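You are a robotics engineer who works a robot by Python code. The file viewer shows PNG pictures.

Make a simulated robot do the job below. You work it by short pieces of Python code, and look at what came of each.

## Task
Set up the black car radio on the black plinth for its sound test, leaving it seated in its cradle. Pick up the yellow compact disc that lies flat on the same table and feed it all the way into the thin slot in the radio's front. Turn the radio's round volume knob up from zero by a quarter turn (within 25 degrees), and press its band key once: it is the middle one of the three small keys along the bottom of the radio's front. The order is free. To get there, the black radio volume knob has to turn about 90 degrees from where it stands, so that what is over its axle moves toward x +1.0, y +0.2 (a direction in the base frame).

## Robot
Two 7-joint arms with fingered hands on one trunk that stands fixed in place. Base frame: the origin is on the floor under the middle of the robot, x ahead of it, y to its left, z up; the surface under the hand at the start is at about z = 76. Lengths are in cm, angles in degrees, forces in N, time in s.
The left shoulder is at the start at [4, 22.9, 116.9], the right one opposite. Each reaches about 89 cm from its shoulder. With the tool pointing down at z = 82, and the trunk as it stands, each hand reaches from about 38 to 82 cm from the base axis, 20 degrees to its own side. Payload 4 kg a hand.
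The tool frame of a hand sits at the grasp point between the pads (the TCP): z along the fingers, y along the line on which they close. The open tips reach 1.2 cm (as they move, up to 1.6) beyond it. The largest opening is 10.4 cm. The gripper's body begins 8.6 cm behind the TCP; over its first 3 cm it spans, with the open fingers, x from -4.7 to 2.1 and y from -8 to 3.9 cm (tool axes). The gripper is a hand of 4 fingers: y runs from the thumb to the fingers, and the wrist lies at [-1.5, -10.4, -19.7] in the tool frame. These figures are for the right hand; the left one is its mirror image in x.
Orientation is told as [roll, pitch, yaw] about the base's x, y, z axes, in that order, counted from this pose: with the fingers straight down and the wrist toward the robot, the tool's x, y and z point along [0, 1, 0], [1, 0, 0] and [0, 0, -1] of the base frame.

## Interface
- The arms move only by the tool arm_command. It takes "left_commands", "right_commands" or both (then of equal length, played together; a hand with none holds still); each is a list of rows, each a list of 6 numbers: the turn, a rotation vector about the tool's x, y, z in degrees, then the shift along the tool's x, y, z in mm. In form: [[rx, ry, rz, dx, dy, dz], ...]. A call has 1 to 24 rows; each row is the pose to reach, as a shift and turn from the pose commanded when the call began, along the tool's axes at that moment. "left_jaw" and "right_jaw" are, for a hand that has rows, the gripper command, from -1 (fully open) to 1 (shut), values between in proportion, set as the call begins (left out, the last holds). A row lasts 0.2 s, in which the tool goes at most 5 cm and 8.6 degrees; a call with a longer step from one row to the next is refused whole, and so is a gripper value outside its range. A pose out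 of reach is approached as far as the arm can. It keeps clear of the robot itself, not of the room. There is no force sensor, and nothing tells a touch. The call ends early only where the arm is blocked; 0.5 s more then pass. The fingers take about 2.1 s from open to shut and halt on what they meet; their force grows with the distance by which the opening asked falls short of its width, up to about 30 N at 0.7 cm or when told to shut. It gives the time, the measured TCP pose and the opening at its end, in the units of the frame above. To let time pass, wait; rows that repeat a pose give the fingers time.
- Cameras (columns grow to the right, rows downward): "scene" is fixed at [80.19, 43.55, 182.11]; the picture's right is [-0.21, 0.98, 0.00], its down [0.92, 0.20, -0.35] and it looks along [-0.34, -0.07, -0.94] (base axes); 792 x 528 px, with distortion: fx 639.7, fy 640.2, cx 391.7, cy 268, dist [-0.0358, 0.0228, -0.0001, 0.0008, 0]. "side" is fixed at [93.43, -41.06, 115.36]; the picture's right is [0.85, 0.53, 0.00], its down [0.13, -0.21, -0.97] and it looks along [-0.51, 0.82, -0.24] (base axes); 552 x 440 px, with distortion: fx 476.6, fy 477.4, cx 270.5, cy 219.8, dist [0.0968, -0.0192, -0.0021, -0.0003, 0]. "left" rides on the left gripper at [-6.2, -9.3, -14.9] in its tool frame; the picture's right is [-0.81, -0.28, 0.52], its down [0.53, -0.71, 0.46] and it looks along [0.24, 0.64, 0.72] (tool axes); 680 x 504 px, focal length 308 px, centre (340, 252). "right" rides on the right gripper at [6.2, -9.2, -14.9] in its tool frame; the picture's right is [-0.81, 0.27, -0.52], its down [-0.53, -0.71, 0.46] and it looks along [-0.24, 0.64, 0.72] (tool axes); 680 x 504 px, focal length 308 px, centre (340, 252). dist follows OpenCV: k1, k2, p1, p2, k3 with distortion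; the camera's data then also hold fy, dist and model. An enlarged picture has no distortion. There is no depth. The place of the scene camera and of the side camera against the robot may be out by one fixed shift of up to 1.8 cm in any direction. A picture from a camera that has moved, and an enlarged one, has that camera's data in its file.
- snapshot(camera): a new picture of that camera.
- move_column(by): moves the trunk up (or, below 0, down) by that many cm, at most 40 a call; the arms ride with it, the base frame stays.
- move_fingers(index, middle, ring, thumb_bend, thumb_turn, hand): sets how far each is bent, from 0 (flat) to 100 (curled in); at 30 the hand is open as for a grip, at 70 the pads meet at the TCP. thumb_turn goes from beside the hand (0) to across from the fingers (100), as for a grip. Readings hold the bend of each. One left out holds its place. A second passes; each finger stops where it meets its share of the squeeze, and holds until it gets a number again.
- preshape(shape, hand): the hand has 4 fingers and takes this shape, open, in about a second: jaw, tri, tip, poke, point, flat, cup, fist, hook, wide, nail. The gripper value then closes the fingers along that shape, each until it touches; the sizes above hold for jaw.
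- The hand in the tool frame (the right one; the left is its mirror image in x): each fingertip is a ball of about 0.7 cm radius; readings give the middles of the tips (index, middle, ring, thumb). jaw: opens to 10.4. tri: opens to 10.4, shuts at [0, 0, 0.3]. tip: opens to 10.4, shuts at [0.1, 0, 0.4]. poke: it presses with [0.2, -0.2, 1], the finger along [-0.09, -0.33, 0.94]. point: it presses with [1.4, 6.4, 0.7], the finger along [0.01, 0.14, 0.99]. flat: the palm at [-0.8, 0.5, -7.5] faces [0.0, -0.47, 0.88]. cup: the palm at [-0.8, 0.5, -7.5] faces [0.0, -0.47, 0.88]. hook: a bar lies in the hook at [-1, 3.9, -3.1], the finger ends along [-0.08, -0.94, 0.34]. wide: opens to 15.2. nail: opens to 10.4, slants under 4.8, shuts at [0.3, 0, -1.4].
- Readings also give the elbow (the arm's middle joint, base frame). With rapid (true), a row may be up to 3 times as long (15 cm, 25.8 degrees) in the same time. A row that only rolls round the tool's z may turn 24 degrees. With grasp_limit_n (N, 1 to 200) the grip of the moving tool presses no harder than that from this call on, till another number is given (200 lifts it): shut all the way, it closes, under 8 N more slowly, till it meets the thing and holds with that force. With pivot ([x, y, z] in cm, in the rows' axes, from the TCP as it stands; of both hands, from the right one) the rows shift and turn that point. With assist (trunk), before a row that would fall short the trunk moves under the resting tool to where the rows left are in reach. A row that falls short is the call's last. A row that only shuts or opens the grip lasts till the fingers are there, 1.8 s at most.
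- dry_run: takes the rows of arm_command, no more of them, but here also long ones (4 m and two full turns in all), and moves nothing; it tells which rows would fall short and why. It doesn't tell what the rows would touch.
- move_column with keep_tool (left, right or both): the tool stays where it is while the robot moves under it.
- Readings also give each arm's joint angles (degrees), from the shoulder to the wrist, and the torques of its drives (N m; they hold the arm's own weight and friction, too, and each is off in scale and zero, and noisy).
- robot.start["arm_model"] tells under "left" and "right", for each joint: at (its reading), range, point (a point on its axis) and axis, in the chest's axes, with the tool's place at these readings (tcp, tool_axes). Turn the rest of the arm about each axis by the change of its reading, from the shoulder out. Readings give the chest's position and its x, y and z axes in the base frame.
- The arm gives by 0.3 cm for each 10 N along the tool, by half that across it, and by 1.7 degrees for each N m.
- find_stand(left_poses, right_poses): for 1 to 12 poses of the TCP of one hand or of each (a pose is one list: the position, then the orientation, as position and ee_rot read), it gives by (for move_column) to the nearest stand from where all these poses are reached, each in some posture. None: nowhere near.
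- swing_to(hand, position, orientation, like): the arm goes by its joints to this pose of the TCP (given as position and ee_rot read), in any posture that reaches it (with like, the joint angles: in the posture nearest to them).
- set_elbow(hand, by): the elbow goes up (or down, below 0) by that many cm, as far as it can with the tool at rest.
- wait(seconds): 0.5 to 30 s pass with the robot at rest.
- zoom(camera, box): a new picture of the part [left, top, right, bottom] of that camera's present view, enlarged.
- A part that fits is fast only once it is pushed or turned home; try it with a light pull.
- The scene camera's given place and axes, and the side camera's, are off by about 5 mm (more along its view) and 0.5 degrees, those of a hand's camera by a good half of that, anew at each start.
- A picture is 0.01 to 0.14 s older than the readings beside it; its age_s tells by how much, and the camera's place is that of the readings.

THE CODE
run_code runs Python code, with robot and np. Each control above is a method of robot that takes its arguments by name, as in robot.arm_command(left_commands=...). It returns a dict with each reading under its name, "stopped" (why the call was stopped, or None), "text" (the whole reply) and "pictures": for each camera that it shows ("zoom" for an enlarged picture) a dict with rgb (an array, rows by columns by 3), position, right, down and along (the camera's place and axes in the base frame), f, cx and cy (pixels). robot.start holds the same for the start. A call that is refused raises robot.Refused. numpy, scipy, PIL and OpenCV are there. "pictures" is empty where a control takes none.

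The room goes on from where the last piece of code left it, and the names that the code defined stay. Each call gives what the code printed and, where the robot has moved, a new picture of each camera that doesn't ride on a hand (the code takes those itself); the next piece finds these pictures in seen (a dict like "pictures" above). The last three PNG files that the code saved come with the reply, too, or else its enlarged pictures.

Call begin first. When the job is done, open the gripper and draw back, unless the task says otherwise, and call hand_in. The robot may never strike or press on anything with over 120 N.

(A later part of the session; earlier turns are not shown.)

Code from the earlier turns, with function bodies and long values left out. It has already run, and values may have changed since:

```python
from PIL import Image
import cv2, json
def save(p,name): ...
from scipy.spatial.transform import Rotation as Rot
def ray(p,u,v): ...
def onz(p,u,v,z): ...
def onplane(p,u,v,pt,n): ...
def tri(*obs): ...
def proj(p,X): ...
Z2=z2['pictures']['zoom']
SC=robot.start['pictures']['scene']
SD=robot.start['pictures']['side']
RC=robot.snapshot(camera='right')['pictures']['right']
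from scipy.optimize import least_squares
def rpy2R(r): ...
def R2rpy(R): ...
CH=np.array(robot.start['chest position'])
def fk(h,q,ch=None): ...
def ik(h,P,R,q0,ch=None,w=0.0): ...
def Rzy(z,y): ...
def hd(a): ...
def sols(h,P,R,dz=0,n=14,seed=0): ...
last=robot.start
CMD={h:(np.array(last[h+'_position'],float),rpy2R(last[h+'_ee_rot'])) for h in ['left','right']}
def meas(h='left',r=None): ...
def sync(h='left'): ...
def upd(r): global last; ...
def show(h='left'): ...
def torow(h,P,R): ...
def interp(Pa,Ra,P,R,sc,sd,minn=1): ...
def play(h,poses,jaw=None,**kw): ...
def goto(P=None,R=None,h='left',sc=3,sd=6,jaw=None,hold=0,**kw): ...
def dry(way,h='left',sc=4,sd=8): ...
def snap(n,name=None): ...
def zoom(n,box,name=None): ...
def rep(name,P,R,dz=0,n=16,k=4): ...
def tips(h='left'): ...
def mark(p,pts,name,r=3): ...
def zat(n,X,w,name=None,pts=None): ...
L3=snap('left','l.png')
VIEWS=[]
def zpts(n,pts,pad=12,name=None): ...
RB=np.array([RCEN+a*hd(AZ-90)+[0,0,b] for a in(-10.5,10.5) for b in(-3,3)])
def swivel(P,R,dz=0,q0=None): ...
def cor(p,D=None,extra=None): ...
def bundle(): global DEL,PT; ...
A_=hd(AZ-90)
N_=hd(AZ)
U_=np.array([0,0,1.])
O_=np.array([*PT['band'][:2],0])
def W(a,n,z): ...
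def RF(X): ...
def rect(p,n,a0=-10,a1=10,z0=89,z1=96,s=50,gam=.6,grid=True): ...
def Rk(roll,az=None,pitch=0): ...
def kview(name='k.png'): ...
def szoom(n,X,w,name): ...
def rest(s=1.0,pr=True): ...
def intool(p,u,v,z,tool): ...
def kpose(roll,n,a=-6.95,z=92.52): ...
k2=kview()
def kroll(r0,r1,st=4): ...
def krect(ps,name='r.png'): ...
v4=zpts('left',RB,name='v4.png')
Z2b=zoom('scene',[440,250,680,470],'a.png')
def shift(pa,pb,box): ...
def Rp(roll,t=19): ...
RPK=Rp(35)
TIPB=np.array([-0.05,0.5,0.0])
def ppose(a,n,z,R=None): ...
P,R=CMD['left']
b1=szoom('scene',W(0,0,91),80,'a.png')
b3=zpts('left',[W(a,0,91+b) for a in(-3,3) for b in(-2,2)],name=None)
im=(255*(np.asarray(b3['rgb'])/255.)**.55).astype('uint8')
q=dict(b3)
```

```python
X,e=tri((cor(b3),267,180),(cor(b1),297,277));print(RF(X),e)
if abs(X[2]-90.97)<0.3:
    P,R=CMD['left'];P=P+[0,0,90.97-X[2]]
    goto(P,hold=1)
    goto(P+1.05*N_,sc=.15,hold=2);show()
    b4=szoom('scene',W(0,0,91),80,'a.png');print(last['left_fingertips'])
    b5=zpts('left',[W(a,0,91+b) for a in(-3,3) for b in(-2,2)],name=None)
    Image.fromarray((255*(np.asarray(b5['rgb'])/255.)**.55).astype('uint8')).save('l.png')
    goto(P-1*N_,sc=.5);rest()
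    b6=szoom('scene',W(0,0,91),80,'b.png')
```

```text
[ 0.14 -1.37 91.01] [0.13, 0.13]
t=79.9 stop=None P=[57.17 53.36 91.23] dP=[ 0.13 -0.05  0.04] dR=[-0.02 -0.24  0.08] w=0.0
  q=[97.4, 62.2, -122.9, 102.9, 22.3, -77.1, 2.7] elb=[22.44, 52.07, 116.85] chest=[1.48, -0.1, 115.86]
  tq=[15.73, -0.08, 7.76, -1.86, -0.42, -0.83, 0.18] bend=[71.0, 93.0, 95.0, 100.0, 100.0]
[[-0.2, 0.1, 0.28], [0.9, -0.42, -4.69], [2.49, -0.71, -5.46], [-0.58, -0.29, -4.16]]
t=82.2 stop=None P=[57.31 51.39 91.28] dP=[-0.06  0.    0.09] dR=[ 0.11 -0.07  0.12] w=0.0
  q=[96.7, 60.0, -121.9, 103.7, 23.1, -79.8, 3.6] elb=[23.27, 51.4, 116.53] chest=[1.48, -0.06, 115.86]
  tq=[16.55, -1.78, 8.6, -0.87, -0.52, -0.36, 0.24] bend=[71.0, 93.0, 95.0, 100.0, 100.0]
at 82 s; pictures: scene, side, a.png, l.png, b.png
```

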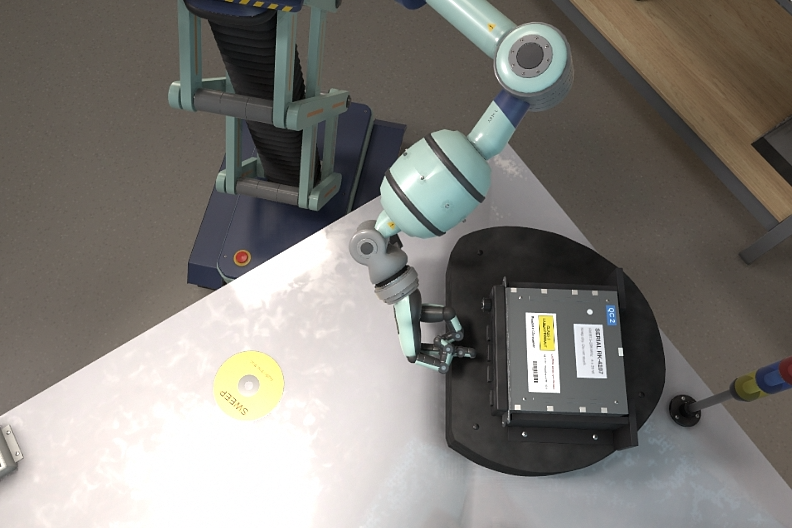

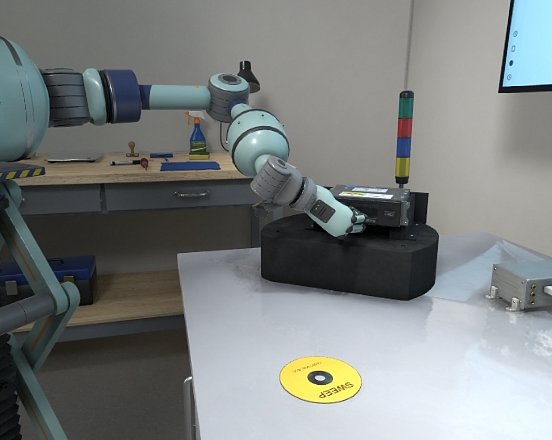

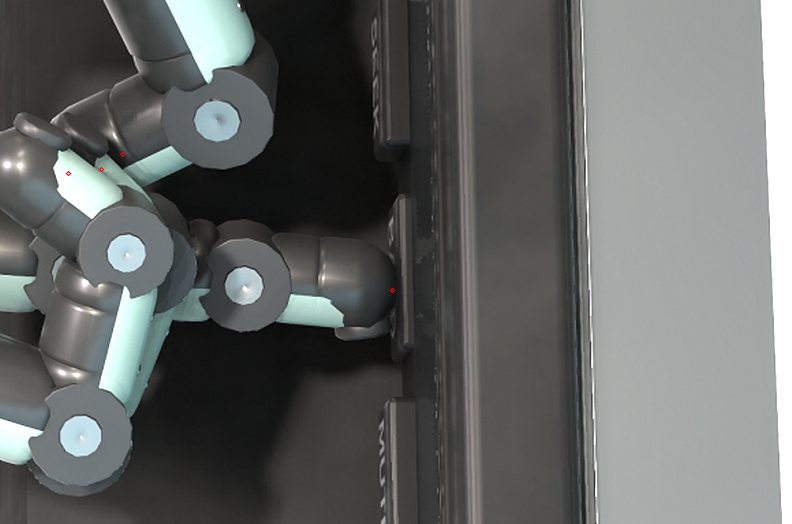

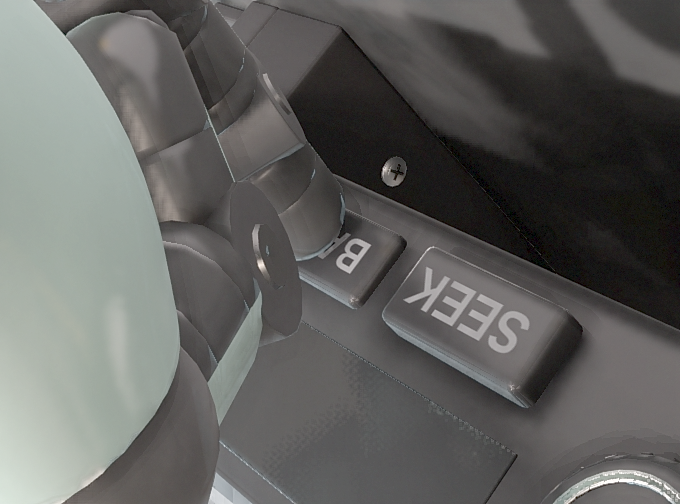

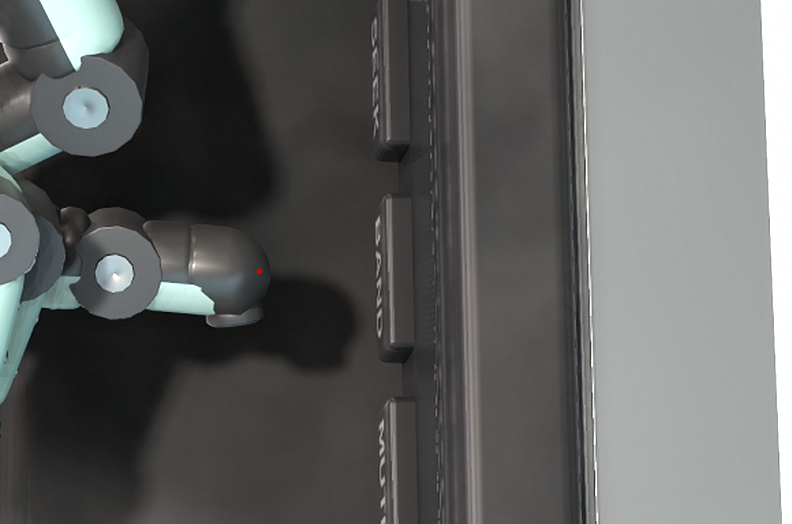

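```python
def jac(q,pt_tool=np.zeros(3),h='left'):
    q=np.array(q,float);P,T,_=fk(h,q);X=P+T@pt_tool;J=[]
    for i in range(7):
        d=q.copy();d[i]+=.01;P2,T2,_=fk(h,d);J.append((P2+T2@pt_tool-X)/np.radians(.01)/100)
    return np.array(J)
J=jac([97.4,62.2,-122.9,102.9,22.3,-77.1,2.7],np.array([-.2,0,.7]))
print('torque per N along N',J@N_)
dt=np.array([15.73,-0.08,7.76,-1.86,-0.42,-0.83,0.18])-np.array([16.53,-1.37,8.47,-0.98,-0.52,-0.42,0.21])
print(dt,dt/(J@N_))
def prof(p,v0,v1,u0=360,u1=450):
    return np.asarray(p['rgb']).astype(float).mean(2)[v0:v1,u0:u1].mean(0)
import matplotlib
matplotlib.use('Agg');import matplotlib.pyplot as plt
fig,ax=plt.subplots(3,1,figsize=(9,8))
for p,l in[(b1,'before'),(b4,'pressed'),(b6,'after')]:
    ax[0].plot(range(360,450),prof(p,205,230),label=l);ax[1].plot(range(360,450),prof(p,60,120));ax[2].plot(range(560,620),prof(p,200,300,560,620))
ax[0].legend();plt.savefig('p.png')
Image.fromarray(np.hstack([cv2.resize((255*(np.asarray(p['rgb'])[130:420,320:460]/255.)**.6).astype('uint8'),None,fx=2.5,fy=2.5,interpolation=cv2.INTER_CUBIC) for p in(b1,b4,b6)])).save('c.png')
print(b4['f']/((W(0,0,91.4)-b4['position'])@b4['along']))
```

```text
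torque per N along N [-0.04  0.53 -0.18 -0.38 -0.01 -0.17 -0.01]
[-0.8   1.29 -0.71 -0.88  0.1  -0.41 -0.03] [ 20.53   2.45   3.98   2.33 -17.07   2.48   2.1 ]
Traceback (most recent call last):
  File "code29", line 13, in <module>
    import matplotlib
ModuleNotFoundError: No module named 'matplotlib'
at 82 s; pictures: none, as the robot has not moved
```

```python
for p,l in[(b1,'before'),(b4,'pressed'),(b6,'after')]:
    print(l,prof(p,205,225,376,420).round().astype(int));
for p,l in[(b1,'before'),(b4,'pressed'),(b6,'after')]:
    print(l,prof(p,60,120,374,416).round().astype(int));
Image.fromarray(np.hstack([cv2.resize((255*(np.asarray(p['rgb'])[130:420,320:460]/255.)**.6).astype('uint8'),None,fx=2.5,fy=2.5,interpolation=cv2.INTER_CUBIC) for p in(b1,b4,b6)])).save('c.png')
print(b4['f']/((W(0,0,91.4)-b4['position'])@b4['along']),b4['age_s'],b5['age_s'])
Image.fromarray(np.vstack([rect(p,.4,-5,2,89.5,93,s=120,gam=.5) for p in[b3,b5]])).save('r.png')
```

```text
before [ 66  76  86  78  61  57  67  69  58  57  94 121 110 109 115 104  73  62
  64  63  63  62  62  62  60  60  60  60  60  60  60  60  59  60  60  52
  44  43  48  51  53  53  55  55]
pressed [ 17  17  18  18  19  19  20  21  21  22  21  22  28  44  55  66  75  61
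  55  67  79  61  48  67  97 102  96 102 101  79  57  57  58  58  58  52
  46  45  49  48  44  40  36  37]
after [ 80  90 101  92  72  66  74  76  65  62  99 126 113 112 118 106  74  64
  65  64  63  63  62  62  61  61  61  61  61  61  61  60  60  61  61  54
  48  47  52  54  56  57  57  58]
before [ 78  72  75  78  56  54  71  72  63  57  64  74  93 102  93  80  65  56
  59  59  58  59  58  58  57  56  56  56  56  56  56  56  57  58  53  43
  37  44  48  49  51  51]
pressed [78 70 72 73 54 53 69 69 55 46 50 52 66 79 79 71 58 51 55 55 55 55 54 54
 53 53 53 53 53 53 53 53 53 54 49 36 29 37 41 41 44 45]
after [ 97  90  94  96  67  61  78  79  69  64  71  84 106 114 100  85  69  58
  61  61  60  60  59  59  58  58  58  58  58  58  58  58  58  59  55  46
  41  47  51  51  54  55]
68.29177793264319 0.093 0.109
at 82 s; pictures: c.png, r.png
```

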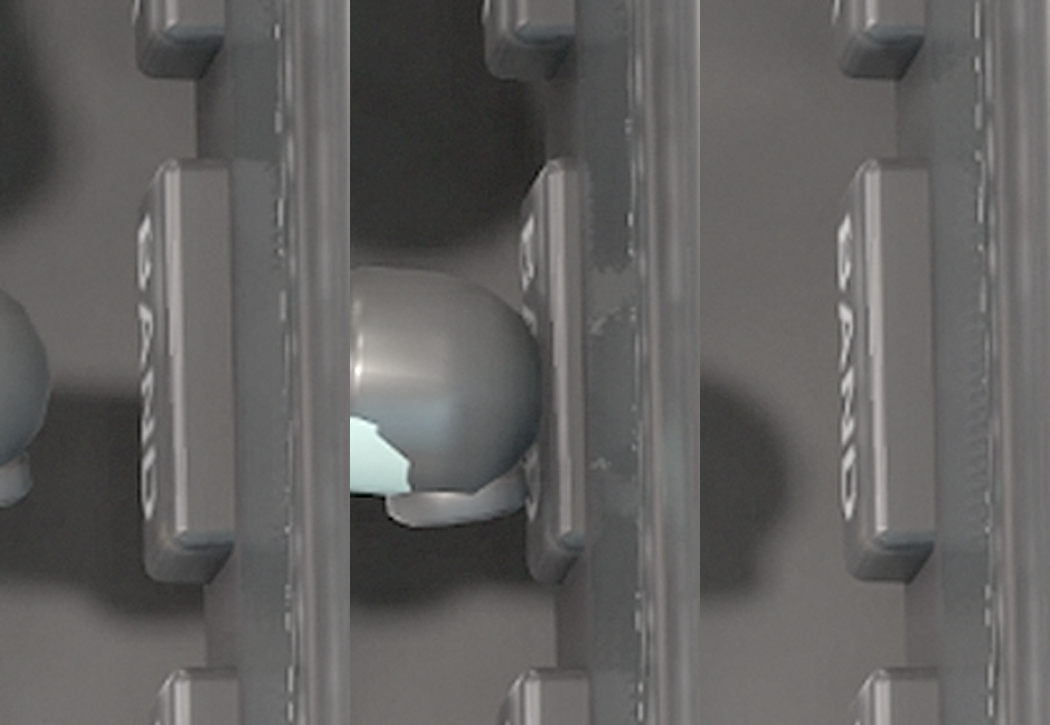

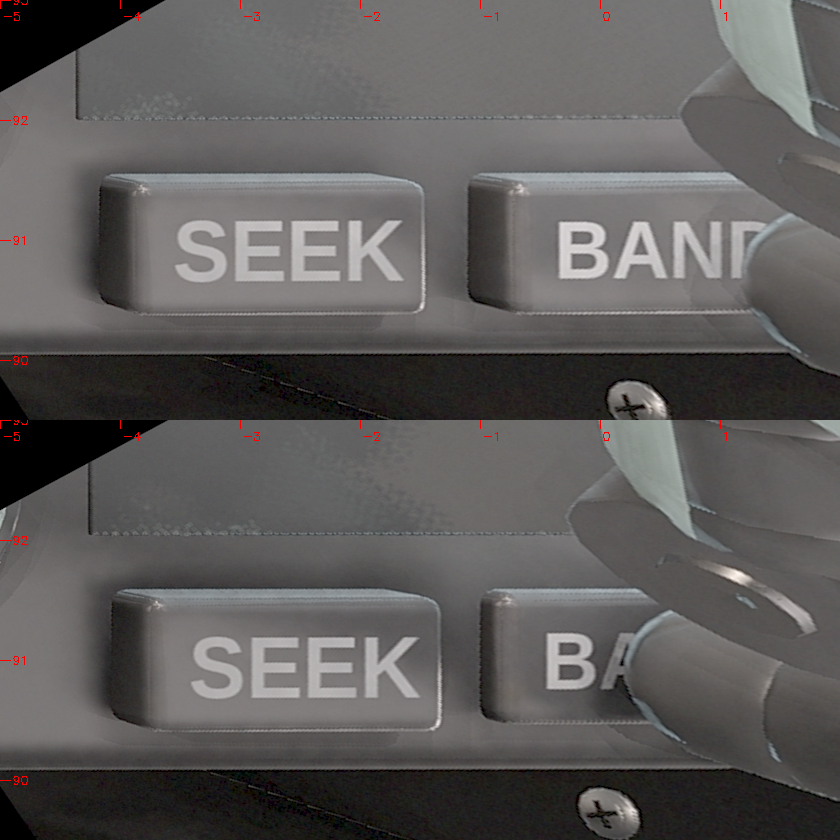

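```python
def g(p,n,a0,a1,z0=90.5,z1=91.4,s=200):
    return cv2.cvtColor(rect(p,n,a0,a1,z0,z1,s=s,gam=.6,grid=False),cv2.COLOR_RGB2GRAY).astype('float32')
def match(T,I):
    r=cv2.matchTemplate(I,T,cv2.TM_CCOEFF_NORMED);_,m,_,l=cv2.minMaxLoc(r);return m,l
TS=g(b3,0,-4.1,-2.1,90.55,91.35);m,ls=match(TS,g(b5,0,-4.6,-1.6,90.2,91.7));print('seek',m,ls)
TB=g(b3,0,-.95,-.3,90.55,91.35)
for n in[0,.1,.15,.2,.25,.3]:
    m,lb=match(TB,g(b5,n,-1.45,.2,90.2,91.7));print(n,m,np.array(lb)-ls)
print(RF(b5['position']),RF(b3['position']),RF(b5['position'])-RF(b3['position']))
print(RF(onplane(cor(b4),243.5,286,[0,0,91.6],U_))-RF(onplane(cor(b1),184,283,[0,0,91.6],U_)))
```

```text
seek 0.9803119897842407 (121, 63)
0 0.9370837211608887 [-48  -9]
0.1 0.9418851733207703 [-24  -4]
0.15 0.9450340867042542 [-12  -2]
0.2 0.9422632455825806 [0 0]
0.25 0.9428998231887817 [11  3]
0.3 0.9422526359558105 [23  5]
[-14.49 -11.52  93.98] [-14.57 -12.41  93.93] [0.08 0.89 0.05]
[0.   0.87 0.  ]
at 82 s; pictures: none, as the robot has not moved
```

```python
P,R=CMD['left'];goto(P-7*N_+[0,0,3],sc=2)
def camclr(q):
    P,T,pts=fk('left',q);c=P+T@[-6.2,-9.35,-14.9];a=pts[4];b=pts[5];u=(a-b)/np.linalg.norm(a-b);s=(c-b)@u
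    return round(float(np.linalg.norm(c-b-s*u)),1),round(float(s),1)
print('blocked',camclr([97.2,43.9,-125.9,79.9,70,-105.4,-52.5]),'v1',camclr([108.9,32.4,-122.9,84.3,76.6,-98.7,-39.8]),'v2',camclr([99.7,23.6,-127.1,66.2,69.6,-97.0,-37.7]))
def swivel(P,R,dz=0,q0=None,rng=range(-140,41,20)):
    q=np.array(q0 if q0 is not None else [100,35,-135,85,60,-95,-40],float)
    P=np.array(P)-[1.5,0,-.6]
    for j3 in rng:
        def f(x):
            p,T,_=fk('left',x,CH+[0,0,dz]);return np.r_[p-P,Rot.from_matrix(T@R.T).as_rotvec()*20,(x[2]-j3)*.2]
        s=least_squares(f,q,max_nfev=40);q=s.x
        print('   ',q.round(),'elbow',fk('left',q,CH+[0,0,dz])[2][3].round(),'err',round(np.linalg.norm(s.fun),1),'cam',camclr(q))
for az in[15,35]:
  for dz in [0,-15]:
    print('pick',az,dz);swivel([53,2,76.3],Rk(90,az),dz,rng=range(-140,-19,20))
for az in[60,80,99]:
    print('ins',az);swivel([57,46,94.2],Rk(90,az),0,rng=[-140,-120,-100,-70,-40,-20,0,20])
print('handle',tri((cor(RC),273.6,382.8),(cor(L3),552,500)),tri((cor(RC),190,417),(cor(L3),650,392)))
```

```text
blocked (3.9, 8.3) v1 (5.8, 7.1) v2 (6.1, 6.8)
pick 15 0
    [  85.   -9. -140.   94.   37.  -82.  -33.] elbow [ 37.  16. 111.] err 0.0 cam (7.5, 5.2)
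    [  69.    4. -120.   94.   19.  -92.  -52.] elbow [ 36.  23. 103.] err 0.0 cam (5.2, 7.5)
    [  53.   10. -100.   94.    1.  -95.  -71.] elbow [31. 26. 96.] err 0.0 cam (3.8, 8.3)
    [ 36.  10. -80.  94. -16. -93. -89.] elbow [25. 26. 89.] err 0.0 cam (4.5, 8.0)
    [  20.    4.  -60.   94.  -32.  -85. -106.] elbow [17. 23. 85.] err 0.0 cam (6.5, 6.5)
    [   4.   -9.  -40.   94.  -48.  -71. -123.] elbow [ 9. 16. 83.] err 0.0 cam (8.4, 3.7)
    [  -8.  -29.  -20.   94.  -61.  -51. -139.] elbow [ 3.  5. 87.] err 0.0 cam (9.2, -0.1)
pick 15 -15
    [ 191.  -86. -140.  111.  127.    9.  -33.] elbow [  6. -12. 103.] err 0.0 cam (7.4, -5.4)
    [ 212.  -87. -120.  111.  122.   11.  -27.] elbow [  6. -12. 102.] err 0.0 cam (7.4, -5.4)
    [ 233.  -87. -100.  111.  120.   12.  -24.] elbow [  5. -12. 101.] err 0.0 cam (7.3, -5.5)
    [254. -87. -80. 111. 118.  13. -22.] elbow [  5. -12. 101.] err 0.0 cam (7.3, -5.5)
    [275. -87. -60. 111. 116.  14. -19.] elbow [  5. -12. 100.] err 0.0 cam (7.3, -5.5)
    [296. -86. -40. 111. 115.  16. -16.] elbow [  4. -12.  99.] err 0.0 cam (7.4, -5.5)
    [321. -80. -20. 111. 111.  22.  -8.] elbow [  3. -11.  96.] err 0.0 cam (7.4, -5.3)
pick 35 0
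    [  83.  -17. -140.   78.   57.  -85.  -30.] elbow [ 36.  11. 111.] err 0.0 cam (7.6, 5.1)
    [  70.   -6. -120.   78.   35.  -98.  -43.] elbow [ 35.  17. 104.] err 0.0 cam (5.6, 7.3)
    [  55.   -1. -100.   78.   12. -105.  -59.] elbow [32. 19. 97.] err 0.0 cam (3.3, 8.5)
    [  40.   -1.  -80.   78.  -12. -105.  -76.] elbow [26. 19. 91.] err 0.0 cam (2.3, 8.9)
    [ 25.  -6. -60.  78. -35. -98. -92.] elbow [20. 17. 87.] err 0.0 cam (4.1, 8.2)
    [  12.  -17.  -40.   78.  -57.  -85. -105.] elbow [13. 11. 86.] err 0.0 cam (6.4, 6.5)
    [   2.  -33.  -20.   78.  -78.  -67. -112.] elbow [ 8.  3. 89.] err 0.0 cam (8.2, 4.0)
pick 35 -15
    [ 115.  -22. -140.   96.   80.  -75.  -28.] elbow [ 33.   8. 113.] err 0.0 cam (8.2, 4.1)
    [  95.   -6. -120.   96.   57. -100.  -38.] elbow [ 38.  17. 103.] err 0.0 cam (5.8, 7.0)
    [  76.    1. -100.   96.   33. -116.  -55.] elbow [37. 21. 93.] err 0.0 cam (2.9, 8.7)
    [  56.    1.  -80.   96.    4. -123.  -78.] elbow [33. 21. 83.] err 0.0 cam (0.7, 9.1)
    [  36.   -6.  -60.   96.  -29. -118. -104.] elbow [25. 17. 75.] err 0.0 cam (3.9, 8.3)
    [  17.  -22.  -40.   96.  -58. -100. -124.] elbow [15.  8. 73.] err 0.0 cam (7.0, 5.9)
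    [  -2.  -49.  -20.   96.  -85.  -68. -135.] elbow [ 6. -4. 80.] err 0.0 cam (8.9, 2.1)
ins 60
    [ 111.   45. -140.  106.   48.  -83.  -49.] elbow [ 29.  46. 124.] err 0.0 cam (6.4, 6.5)
    [  98.   53. -120.  106.   40.  -91.  -58.] elbow [ 27.  49. 118.] err 0.0 cam (4.9, 7.7)
    [  83.   56. -100.  106.   33.  -97.  -66.] elbow [ 25.  50. 114.] err 0.0 cam (3.7, 8.4)
    [  60.   55.  -70.  106.   21. -104.  -79.] elbow [ 24.  50. 107.] err 0.0 cam (2.6, 8.8)
    [  39.   45.  -40.  106.    4. -107.  -96.] elbow [22. 46. 98.] err 0.0 cam (3.6, 8.4)
    [  29.   32.  -20.  106.  -13. -106. -114.] elbow [21. 40. 92.] err 0.0 cam (5.7, 7.2)
    [  25.   10.   -0.  106.  -34.  -96. -136.] elbow [21. 29. 87.] err 0.0 cam (8.1, 4.3)
    [  29.  -12.   20.  106.  -51.  -79. -155.] elbow [23. 17. 88.] err 0.0 cam (9.1, 0.6)
ins 80
    [ 108.   35. -140.   90.   66.  -88.  -42.] elbow [ 33.  41. 124.] err 0.0 cam (6.4, 6.5)
    [  97.   43. -120.   90.   54.  -99.  -49.] elbow [ 31.  44. 118.] err 0.0 cam (4.9, 7.7)
    [  84.   46. -100.   90.   42. -107.  -56.] elbow [ 30.  46. 113.] err 0.0 cam (3.4, 8.5)
    [  63.   45.  -70.   90.   23. -115.  -70.] elbow [ 28.  45. 106.] err 0.0 cam (1.0, 9.1)
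    [  46.   35.  -40.   90.   -3. -118.  -90.] elbow [26. 41. 98.] err 0.0 cam (2.1, 8.9)
    [  37.   22.  -20.   90.  -26. -114. -107.] elbow [26. 35. 93.] err 0.0 cam (4.4, 8.0)
    [  34.    5.   -0.   90.  -49. -103. -123.] elbow [26. 26. 90.] err 0.0 cam (6.7, 6.2)
    [  37.  -13.   20.   90.  -68.  -86. -133.] elbow [27. 16. 92.] err 0.0 cam (8.3, 3.9)
ins 99
    [ 103.   27. -140.   70.   81.  -93.  -41.] elbow [ 35.  37. 122.] err 0.0 cam (6.1, 6.8)
    [  94.   34. -120.   70.   66. -104.  -44.] elbow [ 34.  40. 118.] err 0.0 cam (4.9, 7.7)
    [  84.   37. -100.   70.   51. -112.  -50.] elbow [ 33.  41. 113.] err 0.0 cam (3.7, 8.4)
    [  67.   36.  -70.   70.   26. -121.  -63.] elbow [ 32.  41. 106.] err 0.0 cam (1.8, 9.0)
    [  53.   27.  -40.   70.   -6. -124.  -81.] elbow [ 31.  37. 100.] err 0.0 cam (1.1, 9.1)
    [  47.   17.  -20.   70.  -30. -120.  -95.] elbow [30. 32. 96.] err 0.0 cam (2.7, 8.7)
    [  45.    5.    0.   70.  -54. -110. -107.] elbow [30. 26. 95.] err 0.0 cam (4.6, 7.9)
    [  47.   -8.   20.   70.  -75.  -98. -113.] elbow [31. 19. 96.] err 0.0 cam (6.1, 6.8)
handle (array([57.77,  0.21, 95.82]), [1.01, 1.01]) (array([ 42.86,  20.14, 219.53]), [4.79, 4.79])
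at 83 s; pictures: scene, side
```

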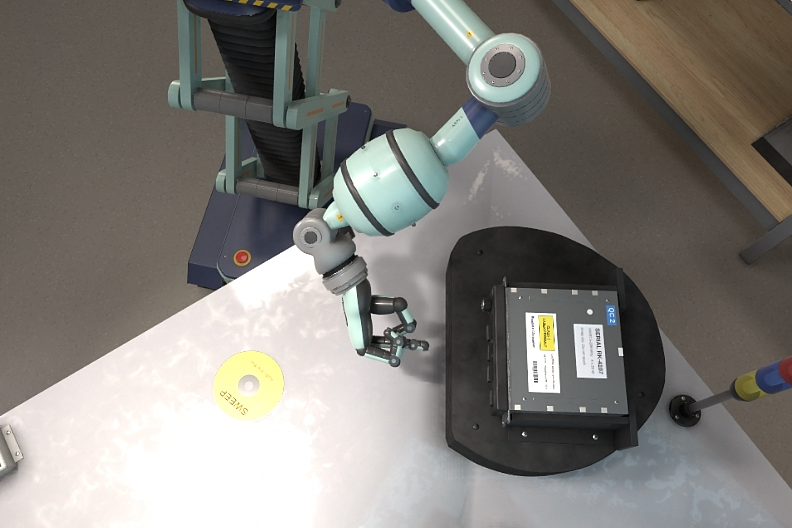

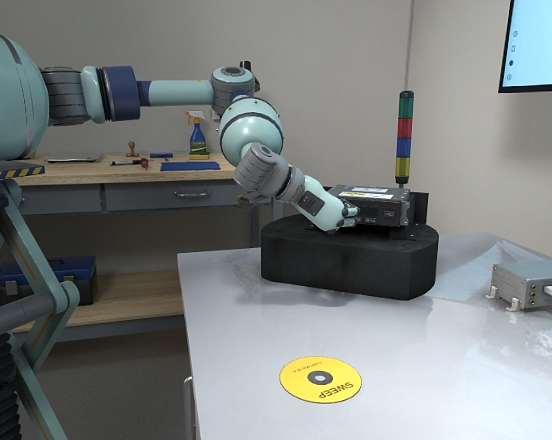

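```python
for o in [((cor(RC),273.6,382.8),(cor(L3),650,392)),((cor(RC),190,417),(cor(L3),552,500))]:print('handle',tri(*o))
RS=rpy2R([0,0,10])@Rot.from_euler('x',-15,degrees=True).as_matrix()
TIP=np.array([-0.2,0.1,0.28])
E_=hd(45);DC=PT['disc'].copy()
def spose(X,R=None):
    R=RS if R is None else R
    return np.array(X,float)-R@TIP,R
F0=DC+2.6*E_
way=[([62,30,96],Rk(25,80,50)),spose([F0[0],F0[1],86]),spose([F0[0],F0[1],77]),spose([54.5,10,77])]
t=dry(way)
if 'every row' in t:
    goto(*way[0]);goto(*way[1]);goto(*spose([F0[0],F0[1],78.2]),sc=1.5);rest()
    print(tips()[0],last['left_fingertips'])
    s1=szoom('side',tips()[0],90,'a.png');s2=szoom('scene',DC,130,'b.png');snap('left','l.png')
```

```text
handle (array([66.04, -9.42, 64.11]), [0.36, 0.36])
handle (array([54.76,  2.08, 63.67]), [0.13, 0.13])
every row is in reach
left fingertips at the last pose, as now bent (base frame): [[54.5, 10.0, 77.0], [52.6, 10.8, 81.7], [51.8, 12.3, 82.4], [53.1, 9.3, 81.1]]
t=90.5 stop=None P=[68.4  19.01 78.44] dP=[-0.15  0.11 -0.  ] dR=[-0.13  0.18  0.17] w=0.0
  q=[68.4, 35.5, -91.8, 86.5, 17.7, -60.1, 86.6] elb=[31.64, 40.5, 104.72] chest=[1.6, 0.06, 115.72]
  tq=[20.13, 0.84, 8.99, 1.46, -0.46, 0.06, 0.19] bend=[71.0, 93.0, 95.0, 100.0, 100.0]
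[68.6  18.84 78.2 ] [[-0.2, 0.1, 0.28], [0.9, -0.42, -4.69], [2.49, -0.71, -5.46], [-0.58, -0.29, -4.16]]
at 90 s; pictures: scene, side, a.png, b.png, l.png
```

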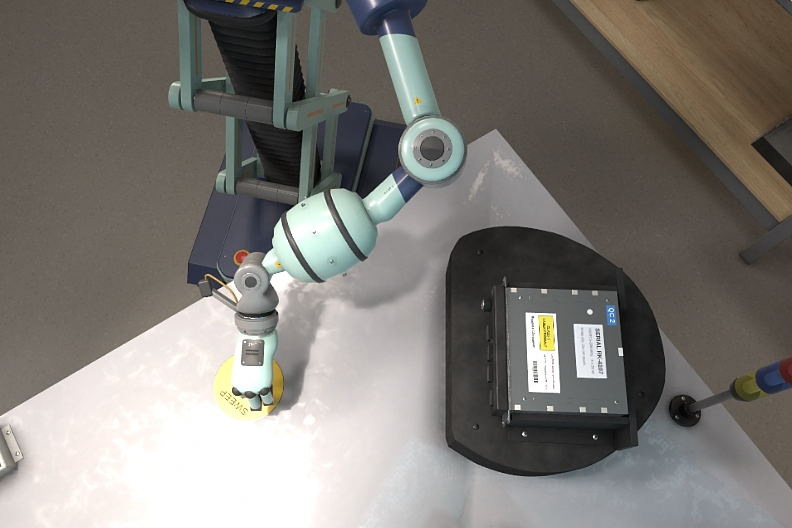

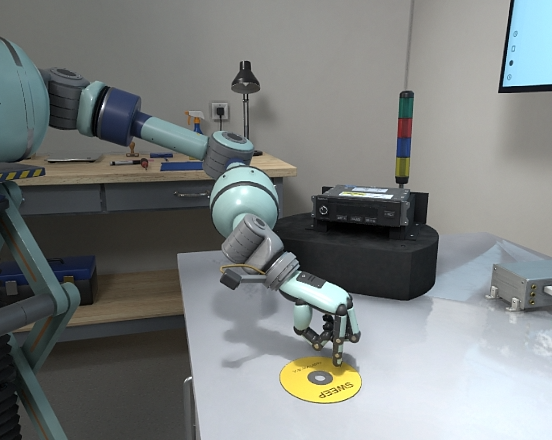

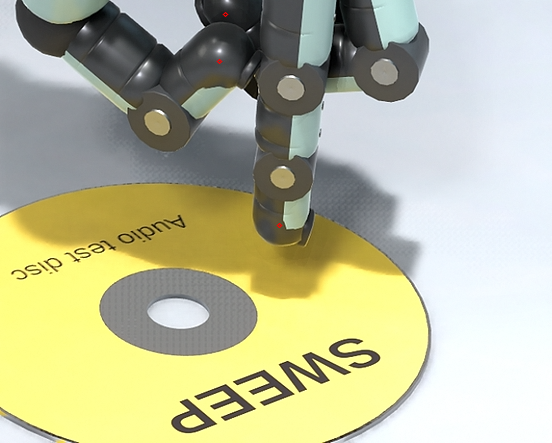

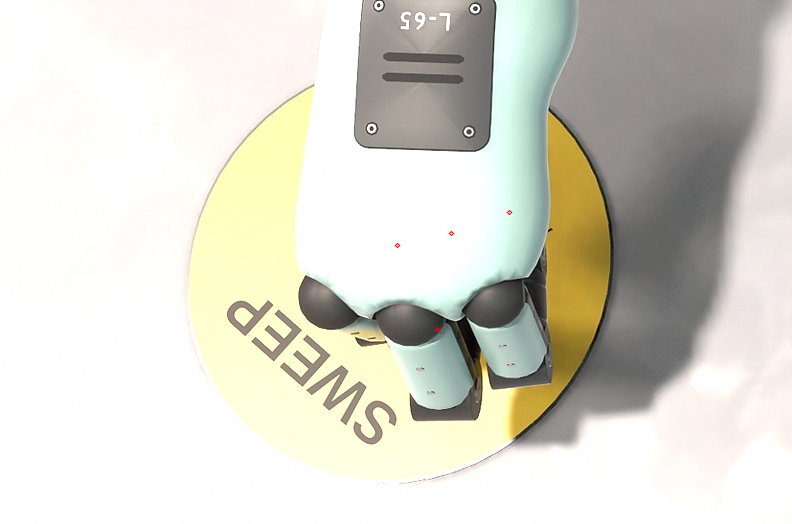

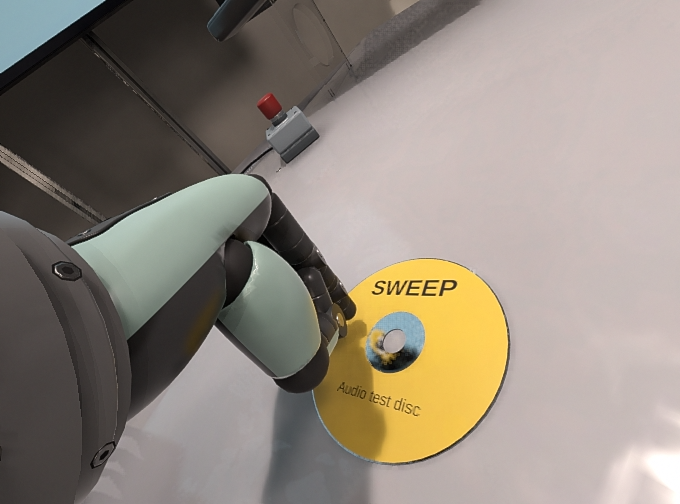

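```python
def tq(n=3):
    a=[]
    for i in range(n):upd(robot.wait(seconds=.5));a.append(last['left_joint torques'])
    return np.mean(a,0)
goto(*spose([F0[0],F0[1],77.6]),sc=.2);T0=tq(4)
J=jac(last['left_joint angles'],TIP);g_=J@np.array([0,0,-1.]);print('per N down',g_)
sig=np.array([.4,.5,.3,.2,.06,.05,.04])
def fest(T,T0,g):return float(((T-T0)*g/sig**2).sum()/(g*g/sig**2).sum())
for z in np.arange(77.4,76.3,-.15):
    goto(*spose([F0[0],F0[1],z]),sc=.1);T=tq(2);f=fest(T,T0,g_)
    print(round(z,2),tips()[0],T-T0,round(f,2),last['left_fingertips'][0])
    if f>2.2:break
s1=szoom('side',tips()[0],90,'a.png')
```

```text
per N down [-0.64  0.02 -0.4  -0.08  0.13 -0.02 -0.01]
77.4 [68.78 18.67 77.4 ] [ 0.26 -0.06 -0.17 -0.08  0.02 -0.03  0.02] 0.08 [-0.2, 0.1, 0.28]
77.25 [68.69 18.66 77.27] [ 0.16 -0.06 -0.23 -0.08 -0.   -0.01  0.04] 0.02 [-0.2, 0.1, 0.28]
77.1 [68.66 18.77 77.16] [-0.07  0.11 -0.21 -0.18  0.01  0.    0.  ] 0.21 [-0.2, 0.1, 0.28]
76.95 [68.71 18.71 76.94] [ 0.04  0.26 -0.2   0.1  -0.01 -0.03  0.02] 0.04 [-0.2, 0.1, 0.28]
76.8 [68.73 18.82 76.79] [-0.34  0.19 -0.54 -0.2   0.04 -0.08  0.01] 0.68 [-0.2, 0.1, 0.28]
76.65 [68.68 18.8  76.77] [-1.66 -0.73 -1.09  0.22  0.31  0.1   0.02] 2.29 [-0.2, 0.1, 0.28]
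at 103 s; pictures: scene, side, a.png
```

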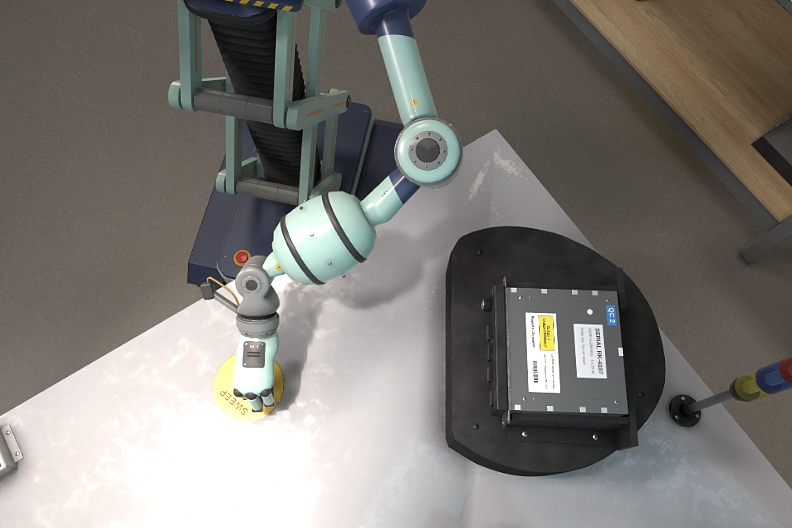

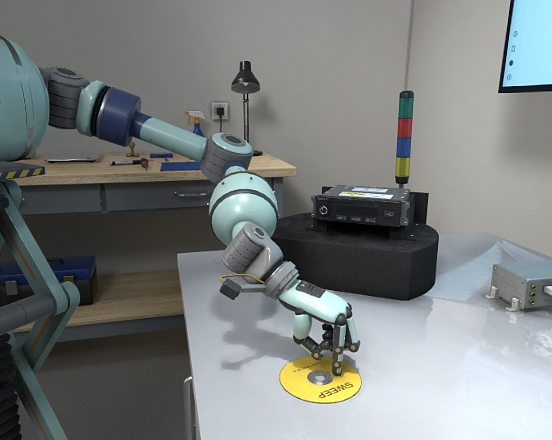

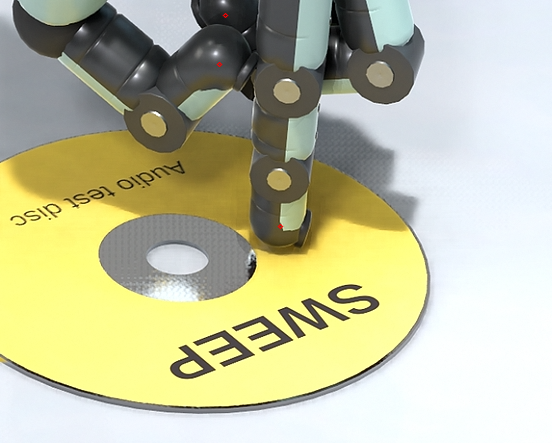

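```python
ZT=76.17
print('edge scene',[onz(cor(SC),*p,ZT)[:2].sum().round(2) for p in [(0,415),(200,300),(460,151)]])
print('edge side',[onz(cor(SD),*p,ZT)[:2].sum().round(2) for p in [(178,254),(187,340),(199,438)]])
def ymask(p):
    im=np.asarray(p['rgb']).astype('uint8');h=cv2.cvtColor(im,cv2.COLOR_RGB2HSV)
    return ((h[...,0]>15)&(h[...,0]<38)&(h[...,1]>55)&(h[...,2]>50)).astype('uint8')
def rimpts(p):
    m=cv2.morphologyEx(ymask(p),cv2.MORPH_OPEN,np.ones((2,2),'uint8'))
    cs,_=cv2.findContours(m,cv2.RETR_EXTERNAL,cv2.CHAIN_APPROX_NONE)
    cs=[c[:,0] for c in cs if cv2.contourArea(c)>300];pts=np.vstack(cs).astype(float);H,Wd=m.shape
    return pts[(pts[:,0]>1)&(pts[:,1]>1)&(pts[:,0]<Wd-2)&(pts[:,1]<H-2)]
def rays(p,pts):
    q=cor(p)
    if q.get('dist') is not None:
        K=np.array([[q['f'],0,q['cx']],[0,q.get('fy',q['f']),q['cy']],[0,0,1]]);xy=cv2.undistortPoints(pts[:,None].astype(float),K,np.array(q['dist'],float))[:,0]
    else: xy=(pts-[q['cx'],q['cy']])/q['f']
    return np.array(q['position']),np.array(q['along'])+xy[:,:1]*q['right']+xy[:,1:]*q['down']
def flatdisc(p,c0,z=76.33,r=5.93):
    o,d=rays(p,rimpts(p));X=(o+d*((z-o[2])/d[:,2])[:,None])[:,:2]
    c=np.array(c0[:2],float);best=None
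    for dx in np.arange(-5,5.1,.25):
        for dy in np.arange(-5,5.1,.25):
            s=(np.abs(np.linalg.norm(X-c-[dx,dy],axis=1)-r)<.2).sum()
            if best is None or s>best[0]:best=(s,c+[dx,dy])
    s=least_squares(lambda x:np.linalg.norm(X-x[:2],axis=1)-x[2],np.r_[best[1],r],loss='cauchy',f_scale=.04)
    return s.x
def side_disc(c0,name=None):
    z=szoom('side',np.r_[c0[:2],76.3],130,name);return flatdisc(z,c0)
print(side_disc(DC))
GOAL=np.array([53.0,7.4]);dv=GOAL-DC[:2];u_=np.r_[dv/np.linalg.norm(dv),0]
goto(*spose([F0[0],F0[1],76.55]),sc=.1,hold=1)
goto(CMD['left'][0]+4*u_,sc=.5);rest();print(tips()[0],last['left_fingertips'][0])
print(side_disc(DC+2*u_,'a.png'),DC+4*u_)
```

```text
edge scene [np.float64(58.27), np.float64(58.71), np.float64(59.27)]
edge side [np.float64(58.51), np.float64(57.99), np.float64(58.11)]
[66.92 16.9   5.85]
t=107.0 stop=None P=[65.11 16.66 77.05] dP=[-0.14  0.01  0.26] dR=[-0.19 -0.03  0.05] w=0.0
  q=[65.6, 35.0, -92.3, 91.7, 13.5, -64.9, 90.9] elb=[31.26, 40.26, 103.56] chest=[1.51, -0.13, 115.82]
  tq=[17.4, 1.06, 7.57, 0.9, -0.21, -0.06, 0.2] bend=[69.0, 93.0, 95.0, 100.0, 100.0]
[65.55 16.49 76.78] [-0.24, 0.32, 0.37]
[64.46 14.99  5.86] [63.61 14.64 76.33]
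at 107 s; pictures: scene, side, a.png
```

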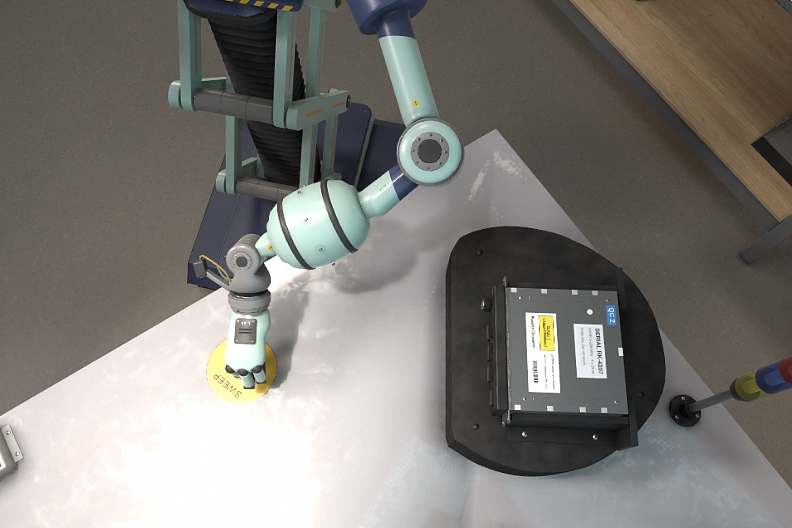

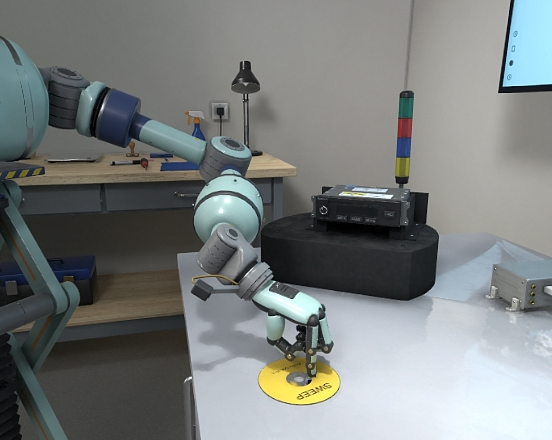

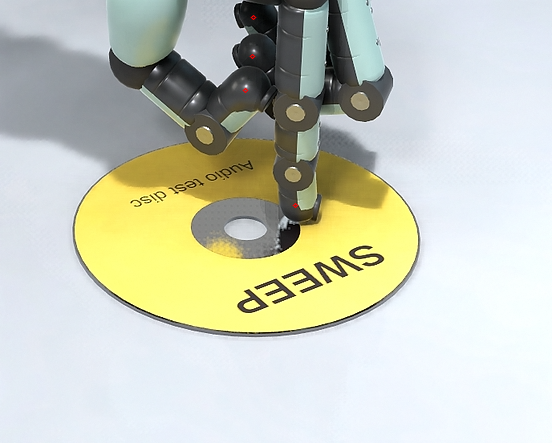

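```python
dc=np.array([64.46,14.99])
def place(X,z=76.45):
    P,R=CMD['left'];goto([P[0],P[1],78.2],sc=.6)
    goto(*spose([X[0],X[1],77.8]),sc=1,hold=1);goto(*spose([X[0],X[1],z]),sc=.25,hold=2)
place(dc+4.0*E_[:2])
for L in[4.5,4.5]:
    dv=GOAL-dc;u_=np.r_[dv/np.linalg.norm(dv),0]
    goto(CMD['left'][0]+L*u_,sc=.4);rest(.5)
    x=side_disc(dc+L*u_[:2],'a.png');print('disc',x,'moved',np.linalg.norm(x[:2]-dc),'tip rel',tips()[0][:2]-x[:2]);dc=x[:2]
```

```text
t=114.6 stop=None P=[63.32 15.44 77.03] dP=[-0.02 -0.06  0.34] dR=[-0.1  -0.02  0.17] w=0.0
  q=[65.3, 35.2, -93.3, 95.7, 12.2, -68.4, 93.0] elb=[31.04, 40.13, 103.47] chest=[1.52, -0.03, 115.77]
  tq=[16.42, 1.03, 6.98, 1.11, -0.01, -0.04, 0.17] bend=[70.0, 93.0, 95.0, 100.0, 100.0]
disc [61.33 12.77  5.85] moved 3.837331245619247 tip rel [2.33 2.55]
t=118.0 stop=None P=[59.48 13.08 76.94] dP=[-0.07  0.02  0.25] dR=[-0.08 -0.12  0.27] w=0.0
  q=[64.2, 34.6, -94.4, 102.5, 10.0, -75.5, 96.3] elb=[30.86, 39.77, 102.39] chest=[1.56, 0.03, 115.72]
  tq=[14.9, 0.39, 6.06, 2.3, 0.41, 0.15, 0.16] bend=[71.0, 93.0, 95.0, 100.0, 100.0]
disc [57.58 10.36  5.85] moved 4.460782675980619 tip rel [2.11 2.54]
at 118 s; pictures: scene, side, a.png
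```

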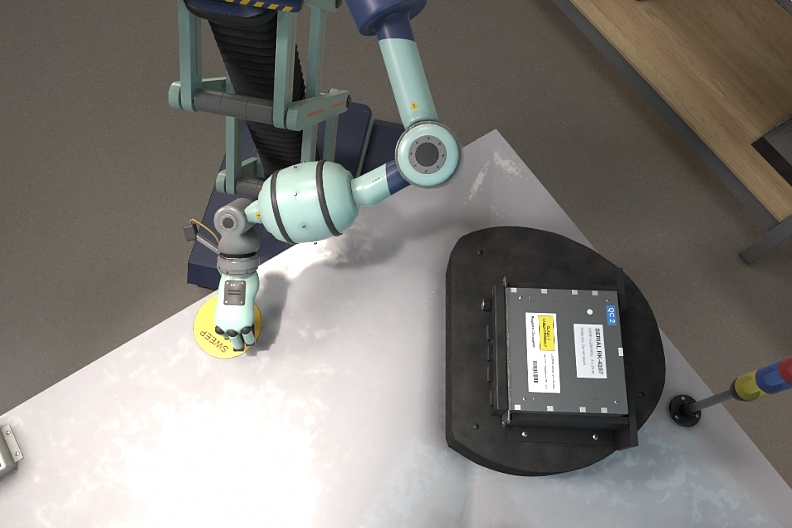

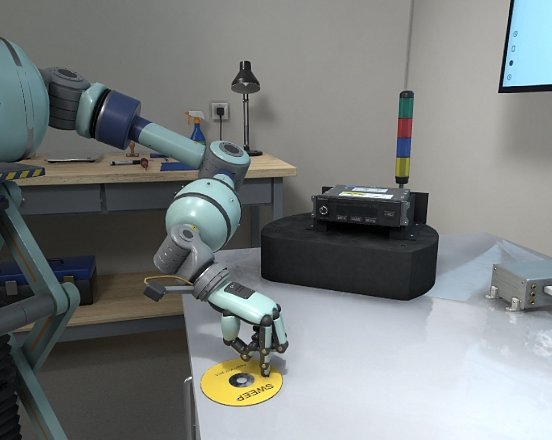

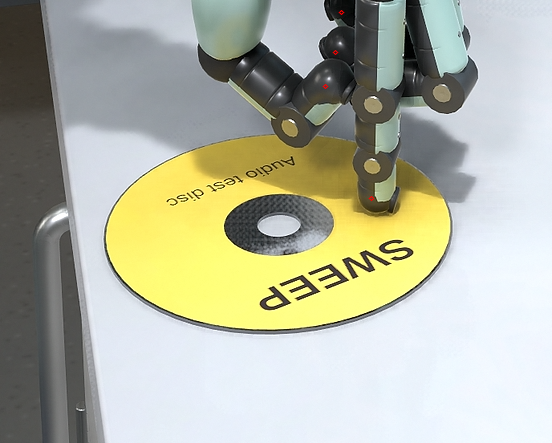

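```python
u_=-hd(40)
goto(CMD['left'][0]+3.6*u_,sc=.4);rest(.5)
x=side_disc(dc+3.6*u_[:2],'a.png');print('disc',x,x[:2].sum(),'tip rel',tips()[0][:2]-x[:2]);dc=x[:2]
e1=snap('left','l.png');e1['cam']='left';e1['tool']=meas();print(flatdisc(e1,dc))
```

```text
t=120.8 stop=None P=[56.83 10.78 76.92] dP=[0.03 0.03 0.23] dR=[-0.1  -0.02  0.27] w=0.0
  q=[62.4, 32.6, -94.4, 106.4, 8.3, -81.3, 97.8] elb=[31.26, 39.12, 101.52] chest=[1.57, 0.02, 115.72]
  tq=[15.05, 0.26, 6.54, 2.05, 0.23, -0.01, 0.16] bend=[71.0, 93.0, 95.0, 100.0, 100.0]
disc [54.56  7.93  5.85] 62.483865462492425 tip rel [2.16 2.49]
[54.49  7.77  5.87]
at 121 s; pictures: scene, side, a.png, l.png
```

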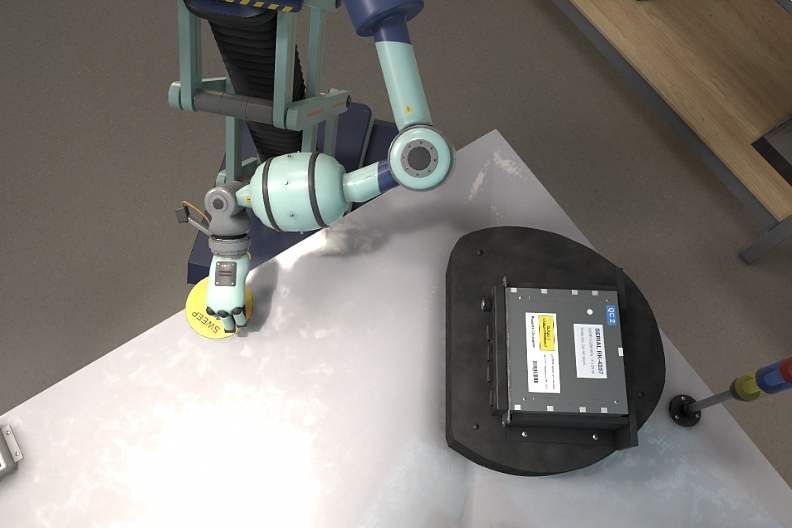

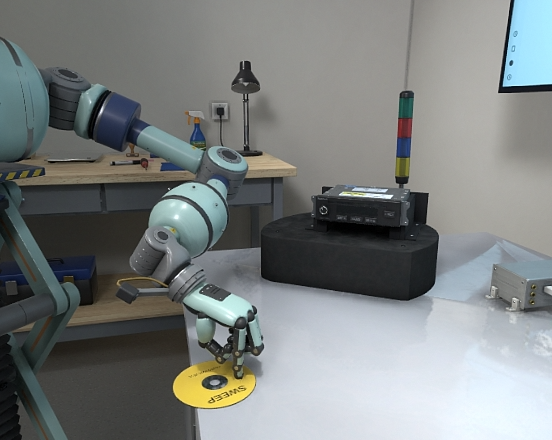

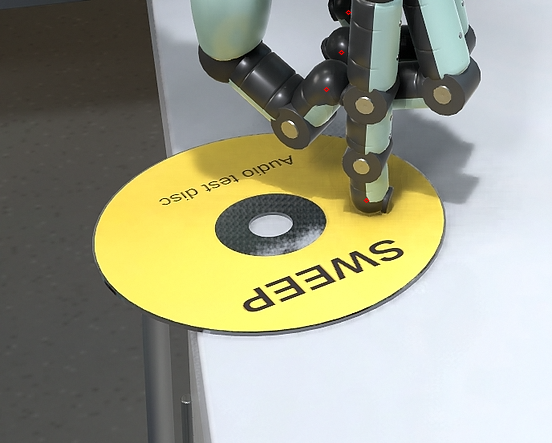

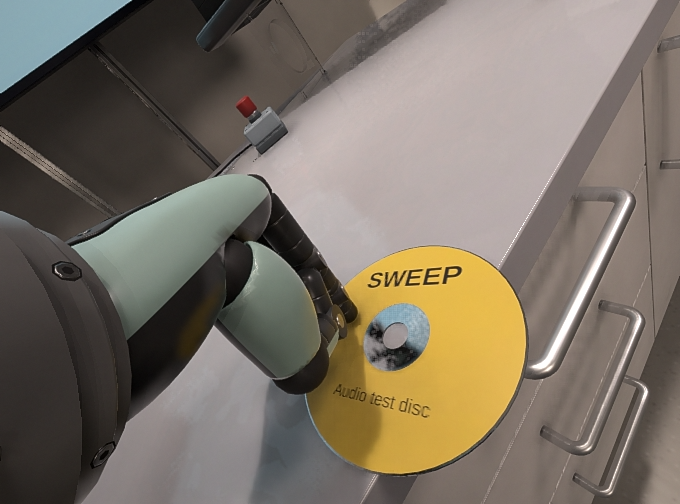

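```python
ed=[onz(cor(e1),*p,ZT) for p in[(500,268),(378,475),(580,134),(657,3)]];print(ed,[round(e[:2].sum(),2) for e in ed])
EDGE=np.mean([e[:2].sum() for e in ed[:2]]);c=flatdisc(e1,dc)[:2];ins=(c.sum()-EDGE)/2**.5;print(EDGE,ins)
mv=ins-1.6
if 0<mv<1.8:
    goto(CMD['left'][0]-mv*E_,sc=.25);rest(.5)
    P,R=CMD['left'];goto(P+[0,0,.8],sc=.2);goto(P+[0,0,5],sc=1);rest()
    x=side_disc(dc,'a.png');e2=snap('left','l.png');e2['cam']='left';e2['tool']=meas();x2=flatdisc(e2,dc);print(x,x2,(x2[:2].sum()-EDGE)/2**.5)
```

```text
[array([56.22,  1.99, 76.17]), array([48.79,  9.43, 76.17]), array([63.08, -4.96, 76.17]), array([ 72.55, -14.46,  76.17])] [np.float64(58.2), np.float64(58.22), np.float64(58.11), np.float64(58.09)]
58.21053576635454 2.8585038232353064
t=122.7 stop=None P=[55.99  9.89 76.79] dP=[0.08 0.03 0.1 ] dR=[-0.19 -0.03  0.15] w=0.0
  q=[61.9, 31.7, -94.4, 107.4, 7.7, -83.2, 98.2] elb=[30.84, 38.18, 100.97] chest=[1.57, 0.03, 115.72]
  tq=[15.8, 0.0, 7.08, 2.55, -0.04, 0.13, 0.24] bend=[69.0, 93.0, 95.0, 100.0, 100.0]
t=126.4 stop=None P=[55.79  9.87 81.81] dP=[-0.12  0.01  0.12] dR=[-0.11  0.08  0.17] w=0.0
  q=[65.7, 33.1, -91.8, 112.7, 12.7, -87.5, 95.5] elb=[31.85, 39.16, 103.19] chest=[1.62, 0.03, 115.74]
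  tq=[17.57, -0.01, 8.58, 2.68, -0.53, -0.05, 0.23] bend=[71.0, 93.0, 95.0, 100.0, 100.0]
[54.17  7.27  5.86] [54.14  7.04  5.9 ] 2.1049771293514397
at 126 s; pictures: scene, side, a.png, l.png
```

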